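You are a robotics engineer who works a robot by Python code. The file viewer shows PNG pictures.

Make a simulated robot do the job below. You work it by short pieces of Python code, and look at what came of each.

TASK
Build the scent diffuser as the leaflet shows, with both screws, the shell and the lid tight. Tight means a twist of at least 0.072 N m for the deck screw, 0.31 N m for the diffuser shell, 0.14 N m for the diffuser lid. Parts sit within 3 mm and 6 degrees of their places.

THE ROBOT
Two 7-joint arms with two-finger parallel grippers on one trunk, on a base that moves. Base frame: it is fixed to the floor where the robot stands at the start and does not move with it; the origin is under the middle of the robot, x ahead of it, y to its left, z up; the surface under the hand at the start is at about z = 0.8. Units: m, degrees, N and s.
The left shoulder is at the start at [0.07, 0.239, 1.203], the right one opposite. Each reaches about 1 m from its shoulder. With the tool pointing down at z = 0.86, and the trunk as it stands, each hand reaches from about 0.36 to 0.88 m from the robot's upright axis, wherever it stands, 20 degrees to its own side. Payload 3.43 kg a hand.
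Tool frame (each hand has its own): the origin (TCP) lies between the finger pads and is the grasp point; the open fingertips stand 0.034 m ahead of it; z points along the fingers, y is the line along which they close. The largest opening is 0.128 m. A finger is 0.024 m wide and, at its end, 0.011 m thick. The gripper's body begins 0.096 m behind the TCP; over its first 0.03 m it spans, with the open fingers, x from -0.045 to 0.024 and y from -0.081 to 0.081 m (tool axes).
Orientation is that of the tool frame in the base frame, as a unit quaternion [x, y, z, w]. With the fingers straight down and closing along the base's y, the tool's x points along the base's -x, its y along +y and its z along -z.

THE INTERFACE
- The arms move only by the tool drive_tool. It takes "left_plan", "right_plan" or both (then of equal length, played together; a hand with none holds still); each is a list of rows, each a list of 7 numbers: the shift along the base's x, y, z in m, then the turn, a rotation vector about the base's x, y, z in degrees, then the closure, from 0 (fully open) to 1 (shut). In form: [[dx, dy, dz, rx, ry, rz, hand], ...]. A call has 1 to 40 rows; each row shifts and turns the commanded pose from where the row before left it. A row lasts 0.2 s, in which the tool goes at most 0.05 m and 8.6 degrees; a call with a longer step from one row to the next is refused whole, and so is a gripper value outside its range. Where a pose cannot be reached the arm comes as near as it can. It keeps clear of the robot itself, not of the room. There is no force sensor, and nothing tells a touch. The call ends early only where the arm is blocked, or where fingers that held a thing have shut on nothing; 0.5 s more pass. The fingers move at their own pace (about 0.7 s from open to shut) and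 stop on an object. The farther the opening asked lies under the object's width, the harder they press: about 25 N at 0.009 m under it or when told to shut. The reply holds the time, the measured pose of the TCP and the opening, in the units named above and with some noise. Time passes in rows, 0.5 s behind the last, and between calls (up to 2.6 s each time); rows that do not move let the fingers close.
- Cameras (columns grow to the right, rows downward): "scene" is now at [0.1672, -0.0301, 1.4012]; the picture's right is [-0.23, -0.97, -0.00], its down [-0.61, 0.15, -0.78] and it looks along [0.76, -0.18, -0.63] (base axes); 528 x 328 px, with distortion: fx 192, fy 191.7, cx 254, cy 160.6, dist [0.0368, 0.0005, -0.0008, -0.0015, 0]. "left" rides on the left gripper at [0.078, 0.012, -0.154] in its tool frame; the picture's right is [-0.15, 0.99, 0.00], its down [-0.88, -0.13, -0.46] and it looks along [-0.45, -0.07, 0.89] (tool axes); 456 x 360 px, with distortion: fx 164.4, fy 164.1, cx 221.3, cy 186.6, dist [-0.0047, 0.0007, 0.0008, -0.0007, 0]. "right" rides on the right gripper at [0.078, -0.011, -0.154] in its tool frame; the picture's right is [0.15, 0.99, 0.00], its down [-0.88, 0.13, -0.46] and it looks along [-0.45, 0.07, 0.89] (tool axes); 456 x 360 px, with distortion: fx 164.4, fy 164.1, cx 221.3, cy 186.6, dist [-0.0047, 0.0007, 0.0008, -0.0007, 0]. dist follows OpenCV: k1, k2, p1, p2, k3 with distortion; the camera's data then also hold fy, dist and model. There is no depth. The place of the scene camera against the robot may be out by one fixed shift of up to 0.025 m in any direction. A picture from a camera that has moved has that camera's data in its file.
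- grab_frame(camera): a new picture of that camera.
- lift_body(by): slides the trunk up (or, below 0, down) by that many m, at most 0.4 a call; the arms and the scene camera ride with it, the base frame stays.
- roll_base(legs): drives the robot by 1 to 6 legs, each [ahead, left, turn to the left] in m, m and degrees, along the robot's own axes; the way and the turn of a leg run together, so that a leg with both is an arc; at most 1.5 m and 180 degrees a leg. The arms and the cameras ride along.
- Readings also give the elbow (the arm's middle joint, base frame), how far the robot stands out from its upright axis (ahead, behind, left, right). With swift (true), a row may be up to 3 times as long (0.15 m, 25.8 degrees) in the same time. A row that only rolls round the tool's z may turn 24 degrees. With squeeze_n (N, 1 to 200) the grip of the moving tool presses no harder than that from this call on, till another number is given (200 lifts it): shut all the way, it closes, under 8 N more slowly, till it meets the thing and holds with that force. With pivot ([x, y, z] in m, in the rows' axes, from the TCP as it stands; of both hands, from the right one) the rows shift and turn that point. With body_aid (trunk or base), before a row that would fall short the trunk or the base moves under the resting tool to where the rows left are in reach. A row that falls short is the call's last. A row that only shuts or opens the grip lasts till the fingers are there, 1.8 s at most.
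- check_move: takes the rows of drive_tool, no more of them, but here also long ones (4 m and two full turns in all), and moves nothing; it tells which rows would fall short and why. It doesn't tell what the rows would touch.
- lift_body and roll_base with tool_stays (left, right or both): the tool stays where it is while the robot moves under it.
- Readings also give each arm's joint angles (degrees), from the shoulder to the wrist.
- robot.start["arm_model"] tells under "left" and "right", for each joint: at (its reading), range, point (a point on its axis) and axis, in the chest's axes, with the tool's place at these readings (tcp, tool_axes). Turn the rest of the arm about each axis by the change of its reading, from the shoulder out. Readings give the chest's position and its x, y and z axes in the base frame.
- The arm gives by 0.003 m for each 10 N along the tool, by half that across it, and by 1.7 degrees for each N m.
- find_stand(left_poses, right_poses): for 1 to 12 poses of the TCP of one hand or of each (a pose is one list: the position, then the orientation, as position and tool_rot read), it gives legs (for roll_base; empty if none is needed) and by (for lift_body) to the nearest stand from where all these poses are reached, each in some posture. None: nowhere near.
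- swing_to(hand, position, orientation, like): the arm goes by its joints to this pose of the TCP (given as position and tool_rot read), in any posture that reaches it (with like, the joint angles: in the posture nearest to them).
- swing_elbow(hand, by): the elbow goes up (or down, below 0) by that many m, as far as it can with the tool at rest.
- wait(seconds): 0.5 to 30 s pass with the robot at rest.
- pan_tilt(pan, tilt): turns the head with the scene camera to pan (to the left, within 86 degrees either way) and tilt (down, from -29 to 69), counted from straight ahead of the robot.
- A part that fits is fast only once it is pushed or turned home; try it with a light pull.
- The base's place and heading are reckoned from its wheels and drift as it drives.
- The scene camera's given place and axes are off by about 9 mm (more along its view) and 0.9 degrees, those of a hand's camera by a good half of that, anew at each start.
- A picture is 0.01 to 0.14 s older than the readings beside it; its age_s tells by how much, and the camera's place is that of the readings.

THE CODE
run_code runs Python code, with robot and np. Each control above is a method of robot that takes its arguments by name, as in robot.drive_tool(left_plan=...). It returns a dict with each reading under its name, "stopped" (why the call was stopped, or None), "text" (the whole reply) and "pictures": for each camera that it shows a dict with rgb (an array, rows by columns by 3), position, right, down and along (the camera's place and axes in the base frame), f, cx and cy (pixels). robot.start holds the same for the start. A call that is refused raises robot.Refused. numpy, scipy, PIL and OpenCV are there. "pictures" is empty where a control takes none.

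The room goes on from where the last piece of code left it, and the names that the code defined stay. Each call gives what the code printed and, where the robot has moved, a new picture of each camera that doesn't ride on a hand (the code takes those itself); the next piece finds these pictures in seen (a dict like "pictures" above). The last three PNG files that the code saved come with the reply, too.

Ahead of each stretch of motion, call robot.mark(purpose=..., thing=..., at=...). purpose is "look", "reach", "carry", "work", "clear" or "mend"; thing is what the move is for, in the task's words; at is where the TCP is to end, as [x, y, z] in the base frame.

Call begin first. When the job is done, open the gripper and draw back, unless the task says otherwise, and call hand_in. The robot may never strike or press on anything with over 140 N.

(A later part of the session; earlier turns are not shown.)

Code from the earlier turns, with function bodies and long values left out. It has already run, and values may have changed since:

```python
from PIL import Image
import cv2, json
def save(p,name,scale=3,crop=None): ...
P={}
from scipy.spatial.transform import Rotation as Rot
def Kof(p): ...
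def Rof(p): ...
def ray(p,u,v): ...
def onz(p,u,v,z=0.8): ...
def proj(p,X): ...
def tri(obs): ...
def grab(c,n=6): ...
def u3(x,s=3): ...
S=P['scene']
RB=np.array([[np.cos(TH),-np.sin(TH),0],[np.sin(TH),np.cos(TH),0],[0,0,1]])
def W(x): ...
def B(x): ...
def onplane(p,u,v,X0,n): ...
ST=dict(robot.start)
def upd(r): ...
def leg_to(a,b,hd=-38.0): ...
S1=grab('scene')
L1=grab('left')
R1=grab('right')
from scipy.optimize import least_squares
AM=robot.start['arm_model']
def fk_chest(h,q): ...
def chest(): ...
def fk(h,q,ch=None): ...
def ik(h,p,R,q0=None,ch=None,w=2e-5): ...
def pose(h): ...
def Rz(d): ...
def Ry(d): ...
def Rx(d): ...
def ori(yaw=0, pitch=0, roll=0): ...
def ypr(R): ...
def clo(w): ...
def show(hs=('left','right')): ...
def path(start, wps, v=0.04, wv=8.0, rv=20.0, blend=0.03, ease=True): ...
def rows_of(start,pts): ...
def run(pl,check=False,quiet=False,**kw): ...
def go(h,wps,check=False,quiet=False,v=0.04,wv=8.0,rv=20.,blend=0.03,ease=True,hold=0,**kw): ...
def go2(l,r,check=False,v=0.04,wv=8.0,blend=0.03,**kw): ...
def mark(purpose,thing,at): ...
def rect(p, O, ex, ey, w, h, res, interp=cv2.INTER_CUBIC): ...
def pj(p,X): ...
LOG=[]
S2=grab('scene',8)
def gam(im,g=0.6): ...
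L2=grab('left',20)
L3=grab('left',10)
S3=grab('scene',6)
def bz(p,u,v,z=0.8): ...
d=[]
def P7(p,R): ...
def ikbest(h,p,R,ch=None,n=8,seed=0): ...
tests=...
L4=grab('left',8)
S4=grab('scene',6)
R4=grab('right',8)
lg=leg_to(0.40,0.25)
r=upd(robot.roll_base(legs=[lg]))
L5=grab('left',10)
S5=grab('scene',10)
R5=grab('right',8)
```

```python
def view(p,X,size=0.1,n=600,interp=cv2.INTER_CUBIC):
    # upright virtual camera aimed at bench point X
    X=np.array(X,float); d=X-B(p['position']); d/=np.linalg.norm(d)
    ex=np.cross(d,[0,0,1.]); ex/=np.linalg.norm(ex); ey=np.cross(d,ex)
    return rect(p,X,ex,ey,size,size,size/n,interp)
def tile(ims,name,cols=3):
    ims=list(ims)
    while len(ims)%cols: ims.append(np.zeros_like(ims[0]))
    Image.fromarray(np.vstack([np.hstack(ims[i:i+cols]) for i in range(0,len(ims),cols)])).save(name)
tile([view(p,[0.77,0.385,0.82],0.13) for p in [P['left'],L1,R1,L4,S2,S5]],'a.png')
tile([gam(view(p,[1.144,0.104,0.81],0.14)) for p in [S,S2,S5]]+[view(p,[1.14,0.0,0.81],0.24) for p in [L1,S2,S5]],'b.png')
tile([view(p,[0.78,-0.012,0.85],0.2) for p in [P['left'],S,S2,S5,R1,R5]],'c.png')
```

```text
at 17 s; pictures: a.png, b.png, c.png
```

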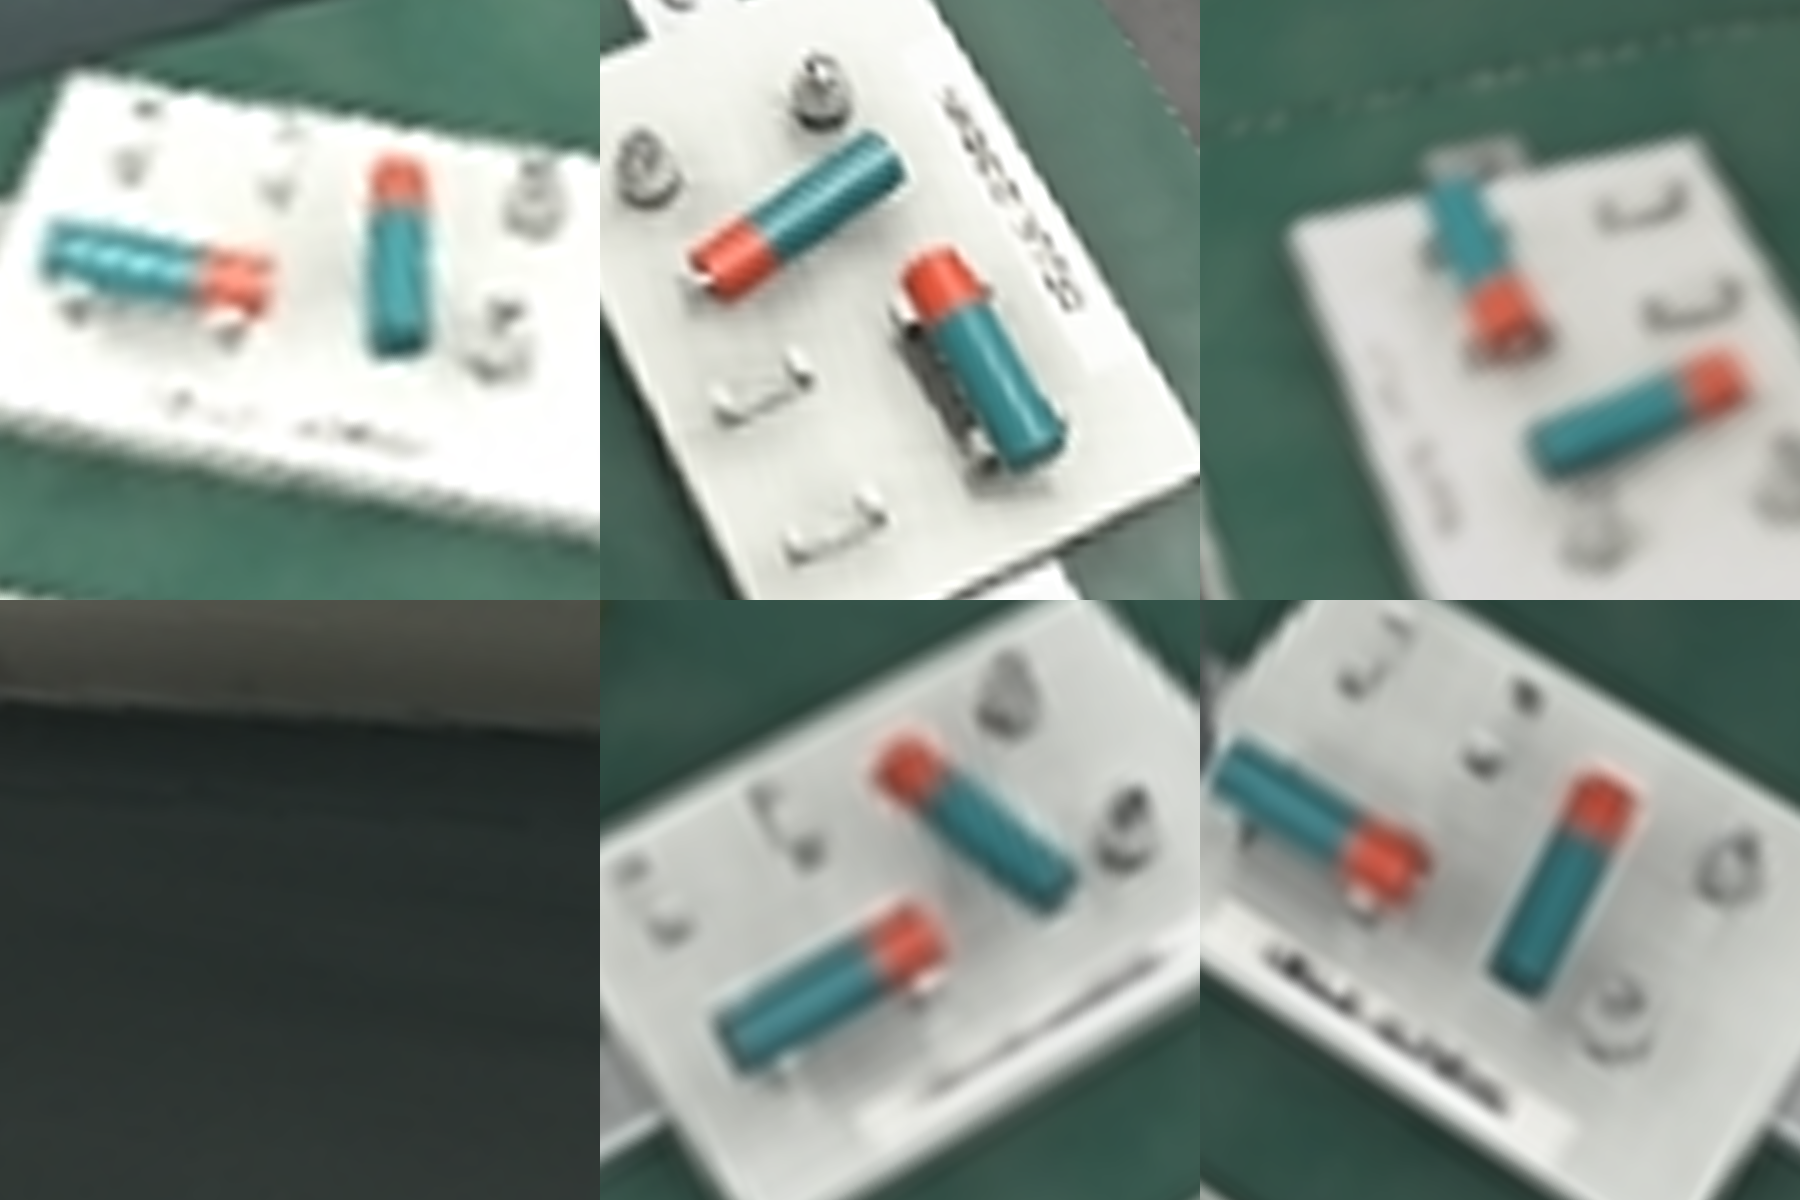

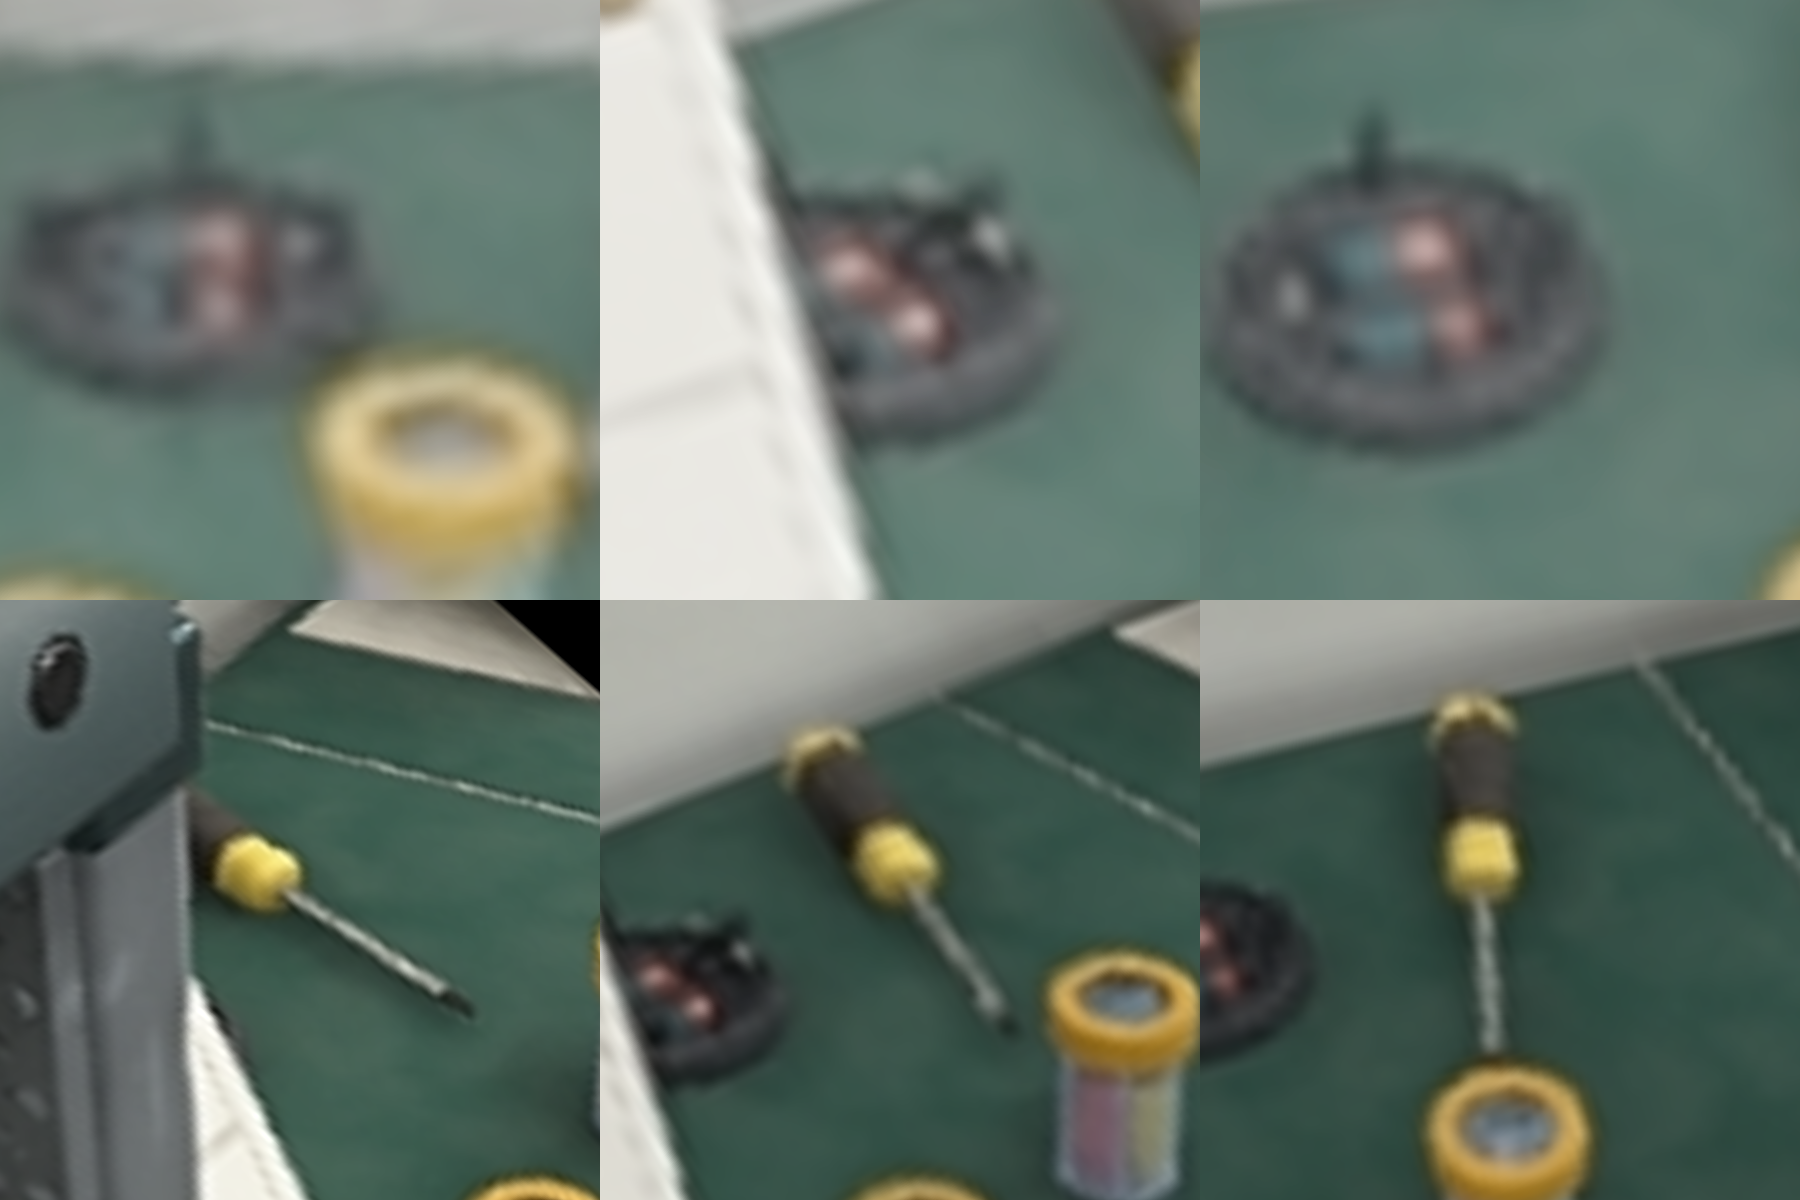

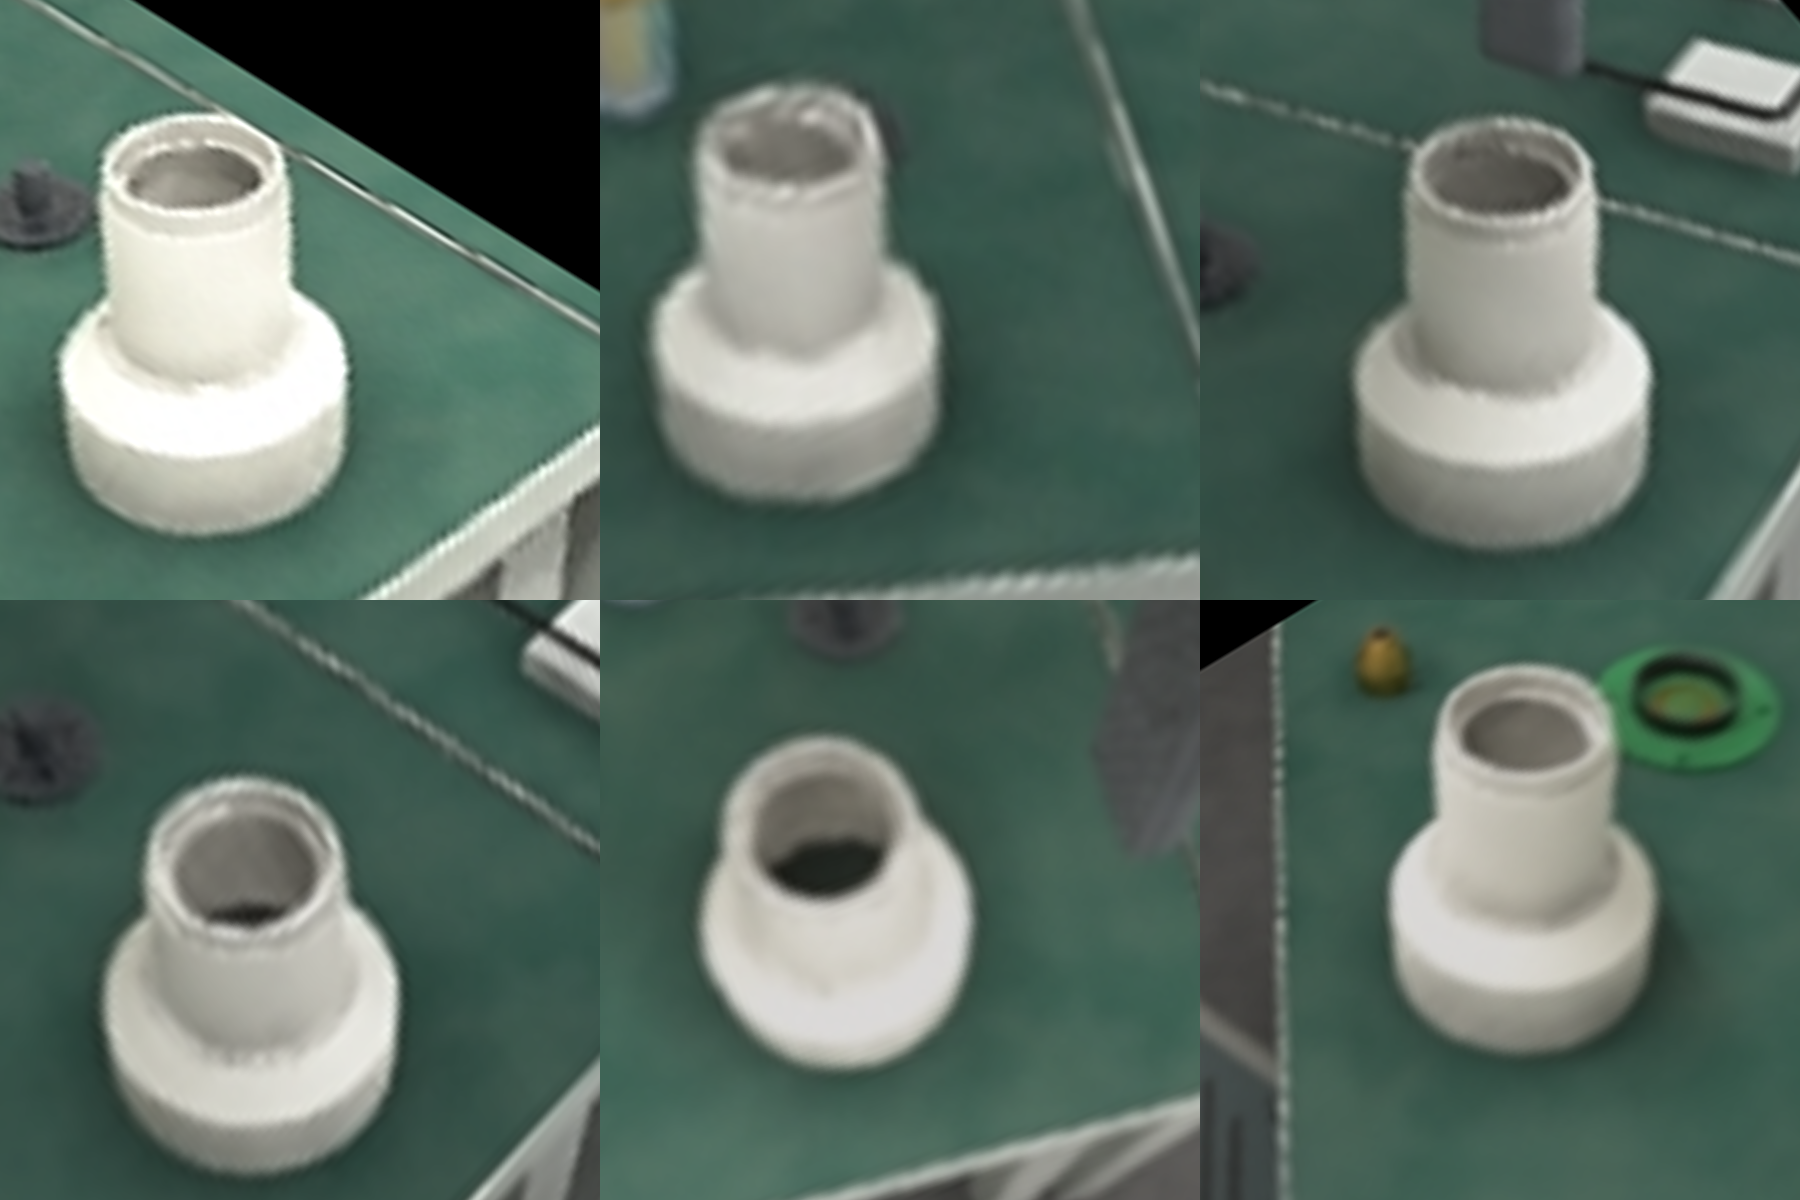

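```python
def rel(p,r,h):
    Rt=Rot.from_quat(r[h+'_tool_rot']).as_matrix()
    return Rt.T@(p['position']-r[h+'_position'])*1000, Rot.from_matrix(Rt.T@Rof(p).T).as_rotvec(degrees=True)
for p,r in [(P['left'],robot.start),(L2,LOG[0][1]),(L3,LOG[1][1]),(L4,LOG[2][1]),(L5,ST)]: print(rel(p,r,'left'))
for p,r in [(P['right'],robot.start),(R4,LOG[2][1]),(R5,ST)]: print(rel(p,r,'right'))
for i in range(3): print(LOG[i][1]['right_position'],LOG[i][1]['right_tool_rot'],LOG[i][1]['chest position'],LOG[i][1]['chest axes'],LOG[i][1]['right_joint angles'])
print(robot.grab_frame(camera='left')['text'])
print(robot.grab_frame(camera='left')['pictures']['left']['position'],L5['position'])
save(gam(L1['rgb']),'a.png',10,(140,135,320,215));save(gam(L2['rgb']),'b.png',10,(140,135,320,215));save(gam(R5['rgb']),'c.png',4)
```

```text
(array([  78.7862,   11.6749, -154.2976]), array([-19.9554, -23.386 ,  96.4041]))
(array([  76.288 ,   10.9821, -153.8862]), array([-20.1047, -23.244 ,  96.389 ]))
(array([  76.8303,   10.7077, -155.109 ]), array([-19.9659, -23.2359,  96.3896]))
(array([  76.5929,   11.3548, -155.7063]), array([-20.0235, -23.2897,  96.4902]))
(array([  74.9228,   11.7672, -155.1001]), array([-20.0171, -23.1174,  96.3314]))
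(array([  75.3847,  -10.8505, -153.0495]), array([-22.4118, -19.2762,  79.8592]))
(array([  78.6797,  -10.0766, -154.5664]), array([-22.1675, -19.1238,  79.8281]))
(array([  76.265 ,  -10.5302, -154.0904]), array([-22.4185, -19.2966,  80.0424]))
[0.5965, -0.4289, 1.0465] [0.335, 0.942, 0.001, -0.001] [0.6185, 0.2671, 1.2034] [[0.7754, -0.6315, -0.0029], [0.6315, 0.7754, 0.0005], [0.002, -0.0023, 1.0]] [1.3, 102.1, 1.0, 113.8, 102.0, -87.1, 23.4]
[0.5963, -0.4292, 1.0465] [0.335, 0.942, 0.001, 0.0] [0.6191, 0.267, 1.199] [[0.7754, -0.6315, -0.003], [0.6315, 0.7754, 0.0008], [0.0018, -0.0025, 1.0]] [1.4, 102.4, 1.3, 113.6, 102.5, -87.4, 23.3]
[0.5962, -0.4293, 1.0464] [0.336, 0.942, 0.001, 0.0] [0.6183, 0.2673, 1.201] [[0.7754, -0.6315, -0.0029], [0.6315, 0.7754, 0.0011], [0.0015, -0.0027, 1.0]] [1.3, 102.2, 1.1, 113.8, 102.2, -87.2, 23.4]
taken
[ 0.9309 -0.1167  1.1248] [ 0.9309 -0.1167  1.1248]
at 17 s; pictures: a.png, b.png, c.png
```

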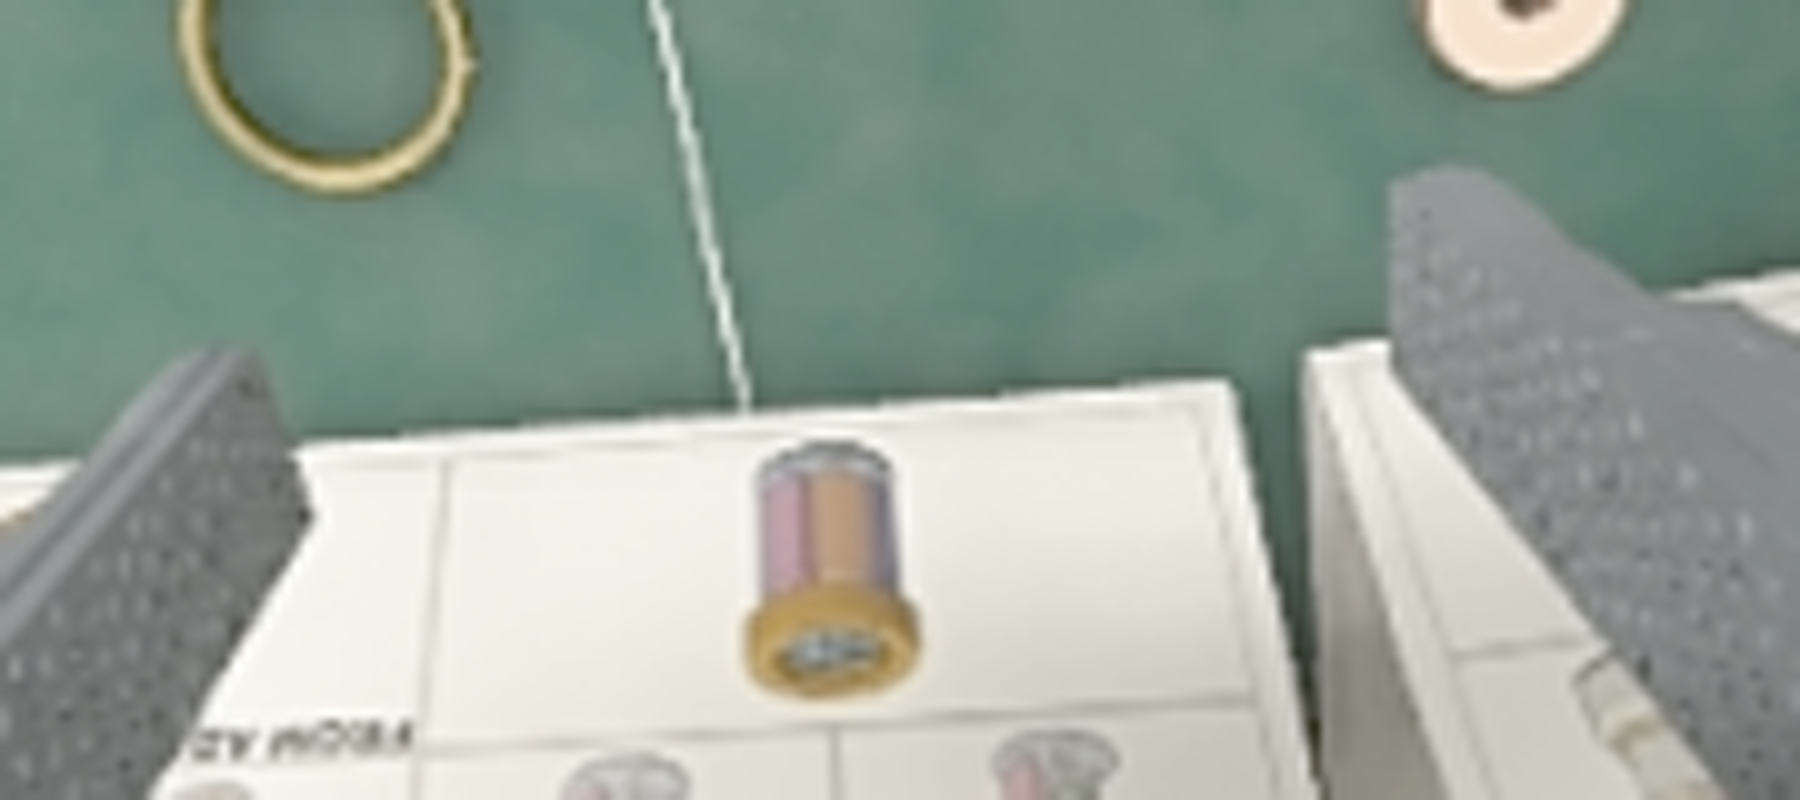

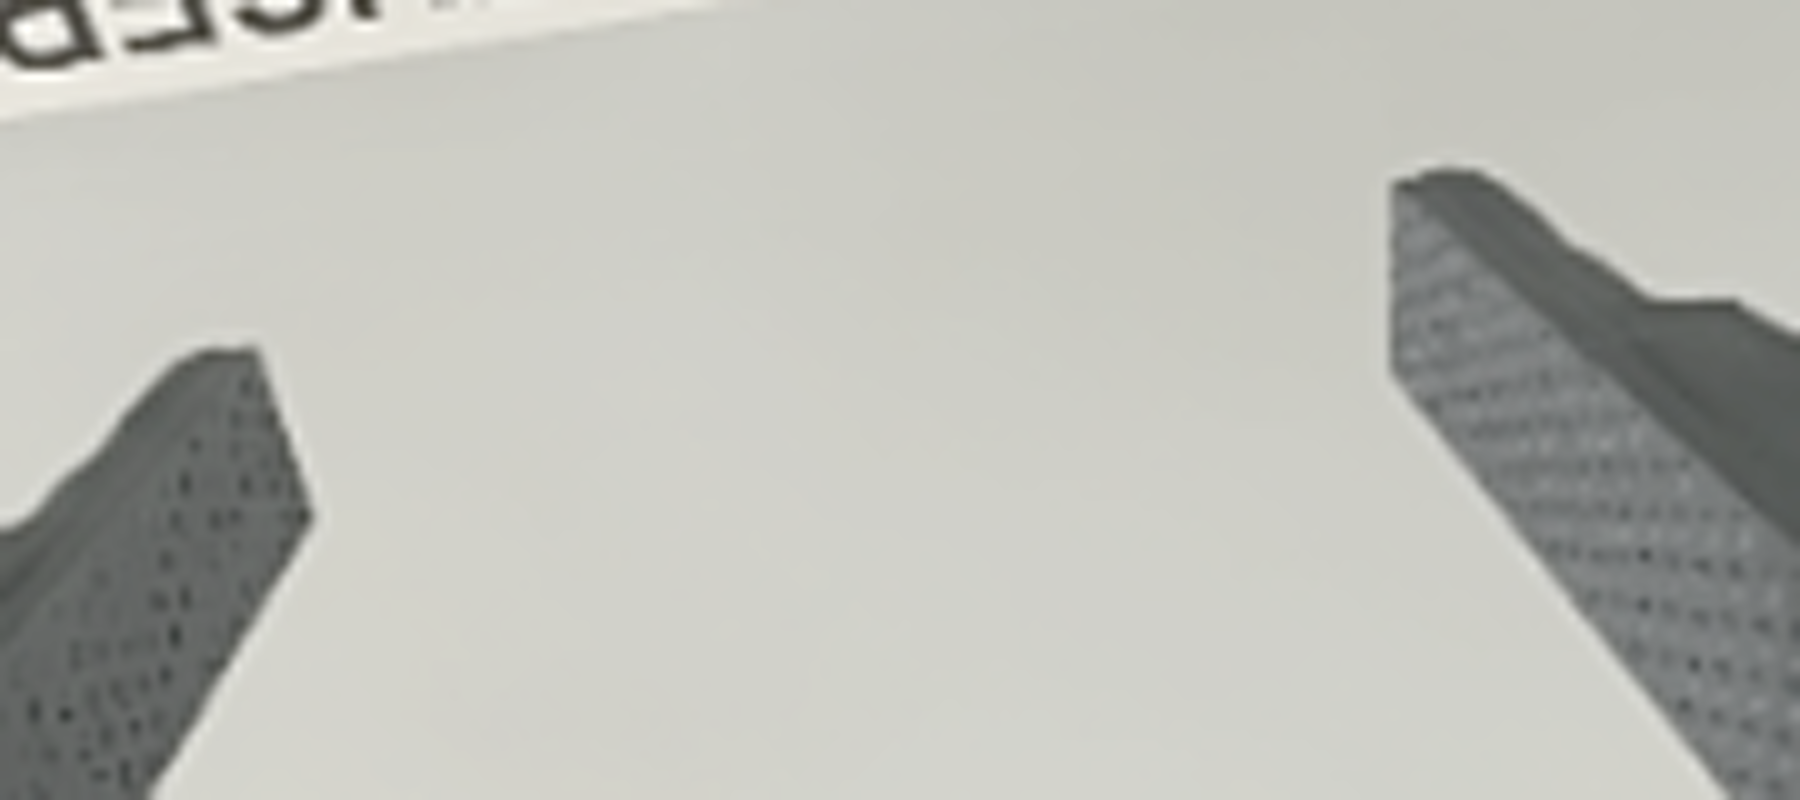

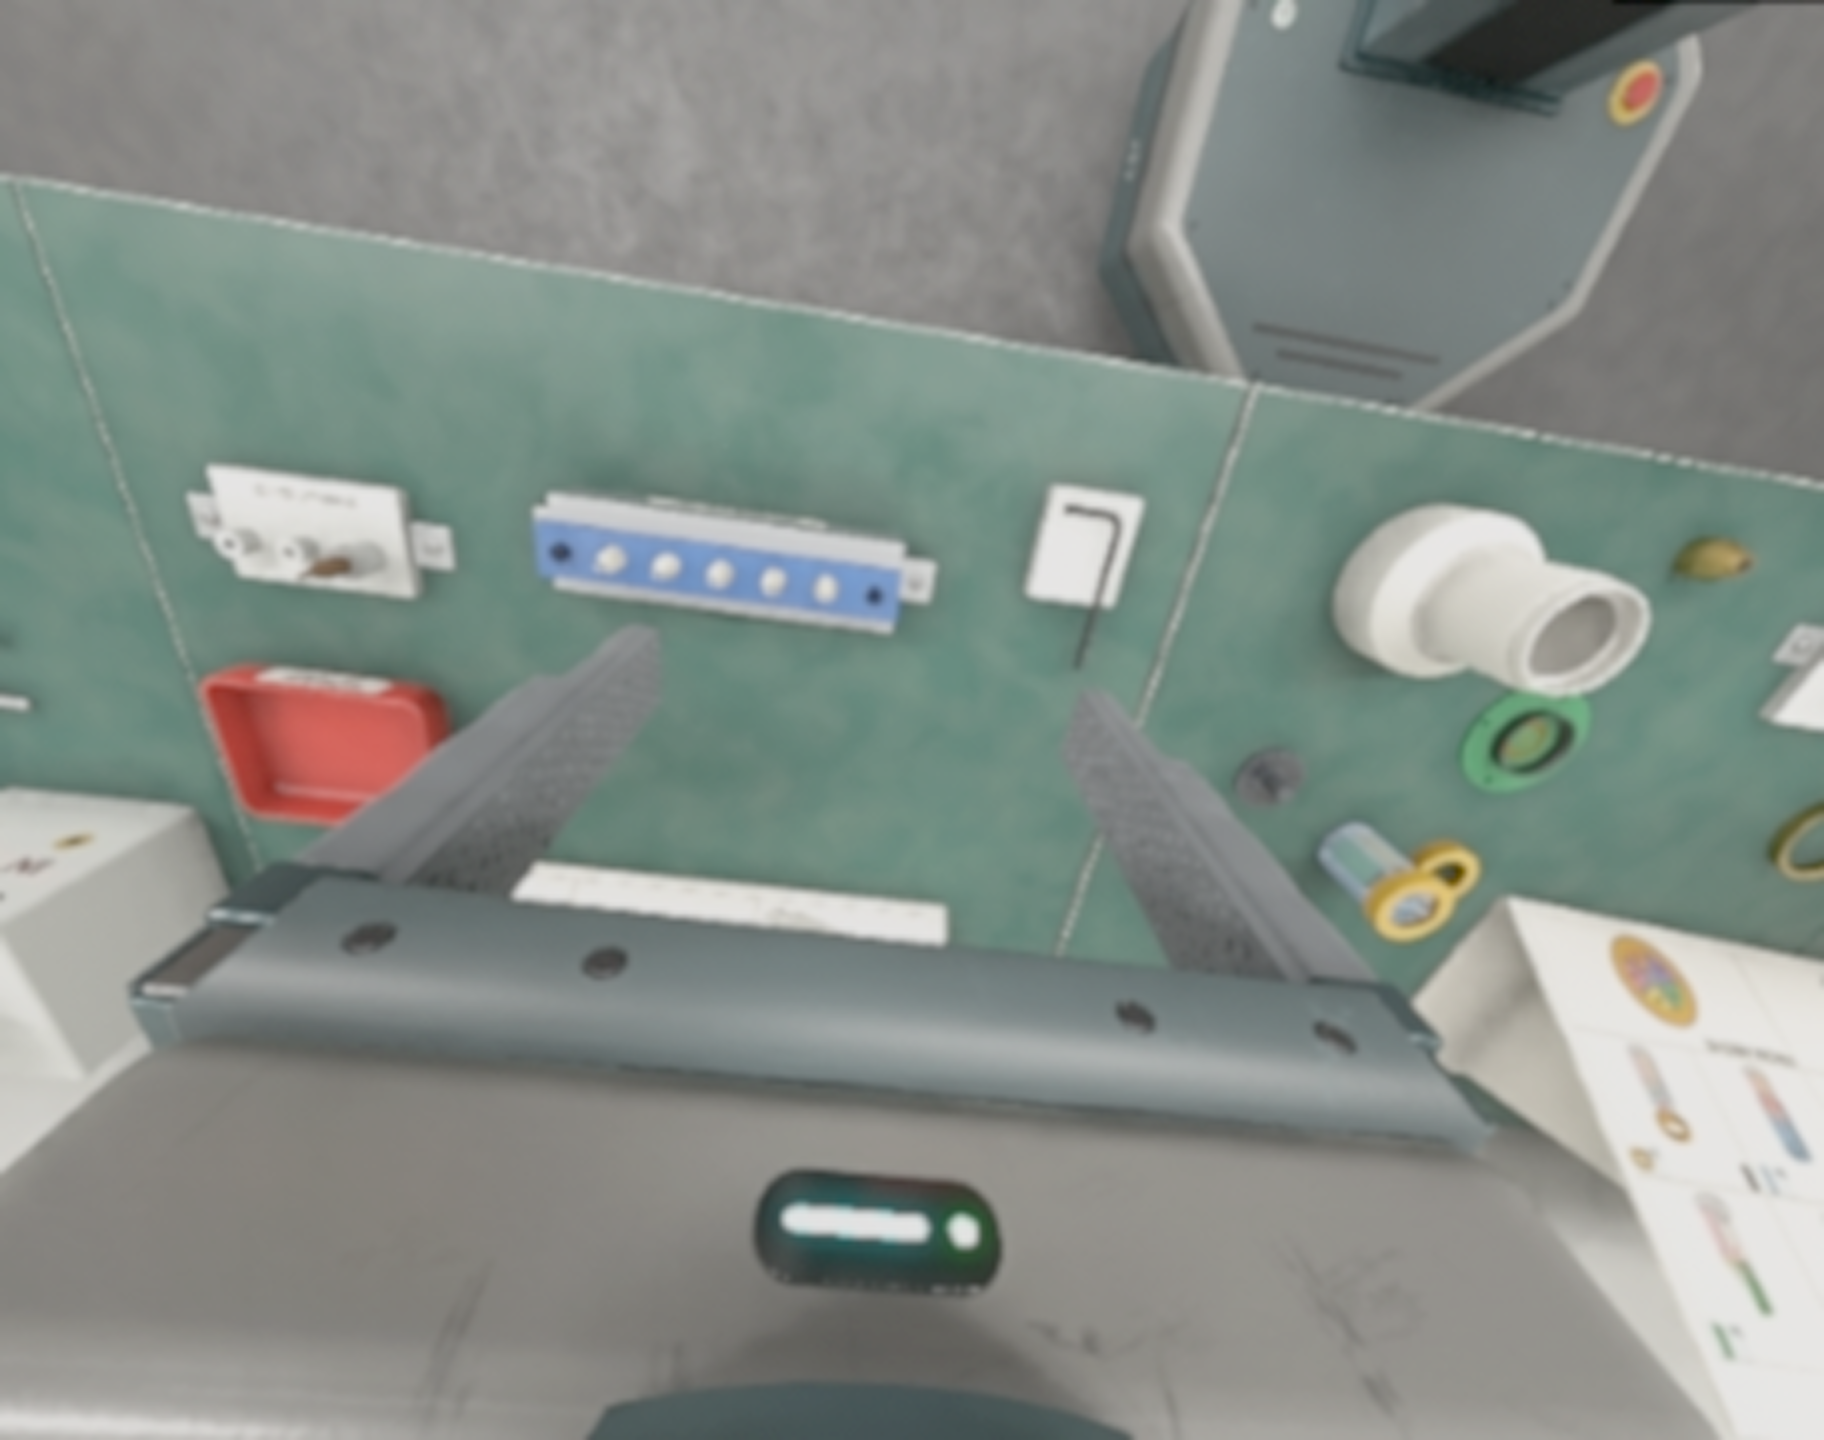

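```python
print(R1['position'],R4['position'],R1['along'],R4['along'])
for p in [S1,S2,S3,S4]: print(p['position'],p['along'])
HE0={'left':(np.array([0.078,0.012,-0.154]),Rot.from_rotvec([-20.01,-23.26,96.4],degrees=True).as_matrix()),
     'right':(np.array([0.078,-0.011,-0.154]),Rot.from_rotvec([-22.33,-19.23,79.91],degrees=True).as_matrix())}
def pjc(Xc,p=L1):
    Xc=np.atleast_2d(Xc);x=Xc[:,0]/Xc[:,2];y=Xc[:,1]/Xc[:,2]
    k1,k2,p1,p2,k3=p['dist']; r2=x*x+y*y; s=1+k1*r2+k2*r2*r2
    return np.stack([p['f']*(x*s+2*p1*x*y+p2*(r2+2*x*x))+p['cx'],p['fy']*(y*s+p1*(r2+2*y*y)+2*p2*x*y)+p['cy']],1)
C4=np.array([[.012,-.064,.034],[-.012,-.064,.034],[.012,.064,.034],[-.012,.064,.034]])
obs=np.array([(258,347),(314,519),(1391,182),(1391,372)]);obs=(obs+.5)/10-.5+[140,135]
t,R=HE0['left'];print(pjc((C4-t)@R));print(obs)
def rayc(u,v,p=L1):
    x=cv2.undistortPoints(np.array([[[u,v]]],float),Kof(p),np.array(p['dist'],float))[0,0];return np.array([x[0],x[1],1.])
for o,c in zip(obs,C4):
    d=R@rayc(*o);print(t+d*(c[1]-t[1])/d[1])
t,R=HE0['right'];print(pjc((C4-t)@R)*4+1.5)
save(gam(np.mean([p['rgb'] for p in [P['right'],R1,R5]],0)),'a.png',10,(130,140,310,220))
save(gam(R5['rgb']),'b.png',10,(130,140,310,220))
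save(gam(L2['rgb'],.5),'c.png',4)
```

```text
[ 0.5288 -0.3879  1.2008] [ 0.5288 -0.3876  1.201 ] [ 0.3896 -0.2297 -0.8919] [ 0.3895 -0.2299 -0.8919]
[0.7355 0.169  1.3796] [ 0.4962 -0.4034 -0.7688]
[0.7364 0.1714 1.3805] [ 0.4957 -0.4046 -0.7685]
[0.7362 0.1711 1.3758] [ 0.4958 -0.4044 -0.7685]
[0.7358 0.1708 1.3788] [ 0.496  -0.4042 -0.7685]
[[168.1578 172.3293]
 [173.5668 189.3275]
 [273.2272 157.5665]
 [273.3309 176.0411]]
[[165.35 169.25]
 [170.95 186.45]
 [278.65 152.75]
 [278.65 171.75]]
[ 0.0182 -0.064   0.0287]
[-0.0051 -0.064   0.0288]
[0.0235 0.064  0.0137]
[0.0023 0.064  0.0131]
[[ 675.4293  631.3624]
 [ 675.1876  705.3652]
 [1095.9721  690.7215]
 [1074.533   758.6944]]
at 17 s; pictures: a.png, b.png, c.png
```

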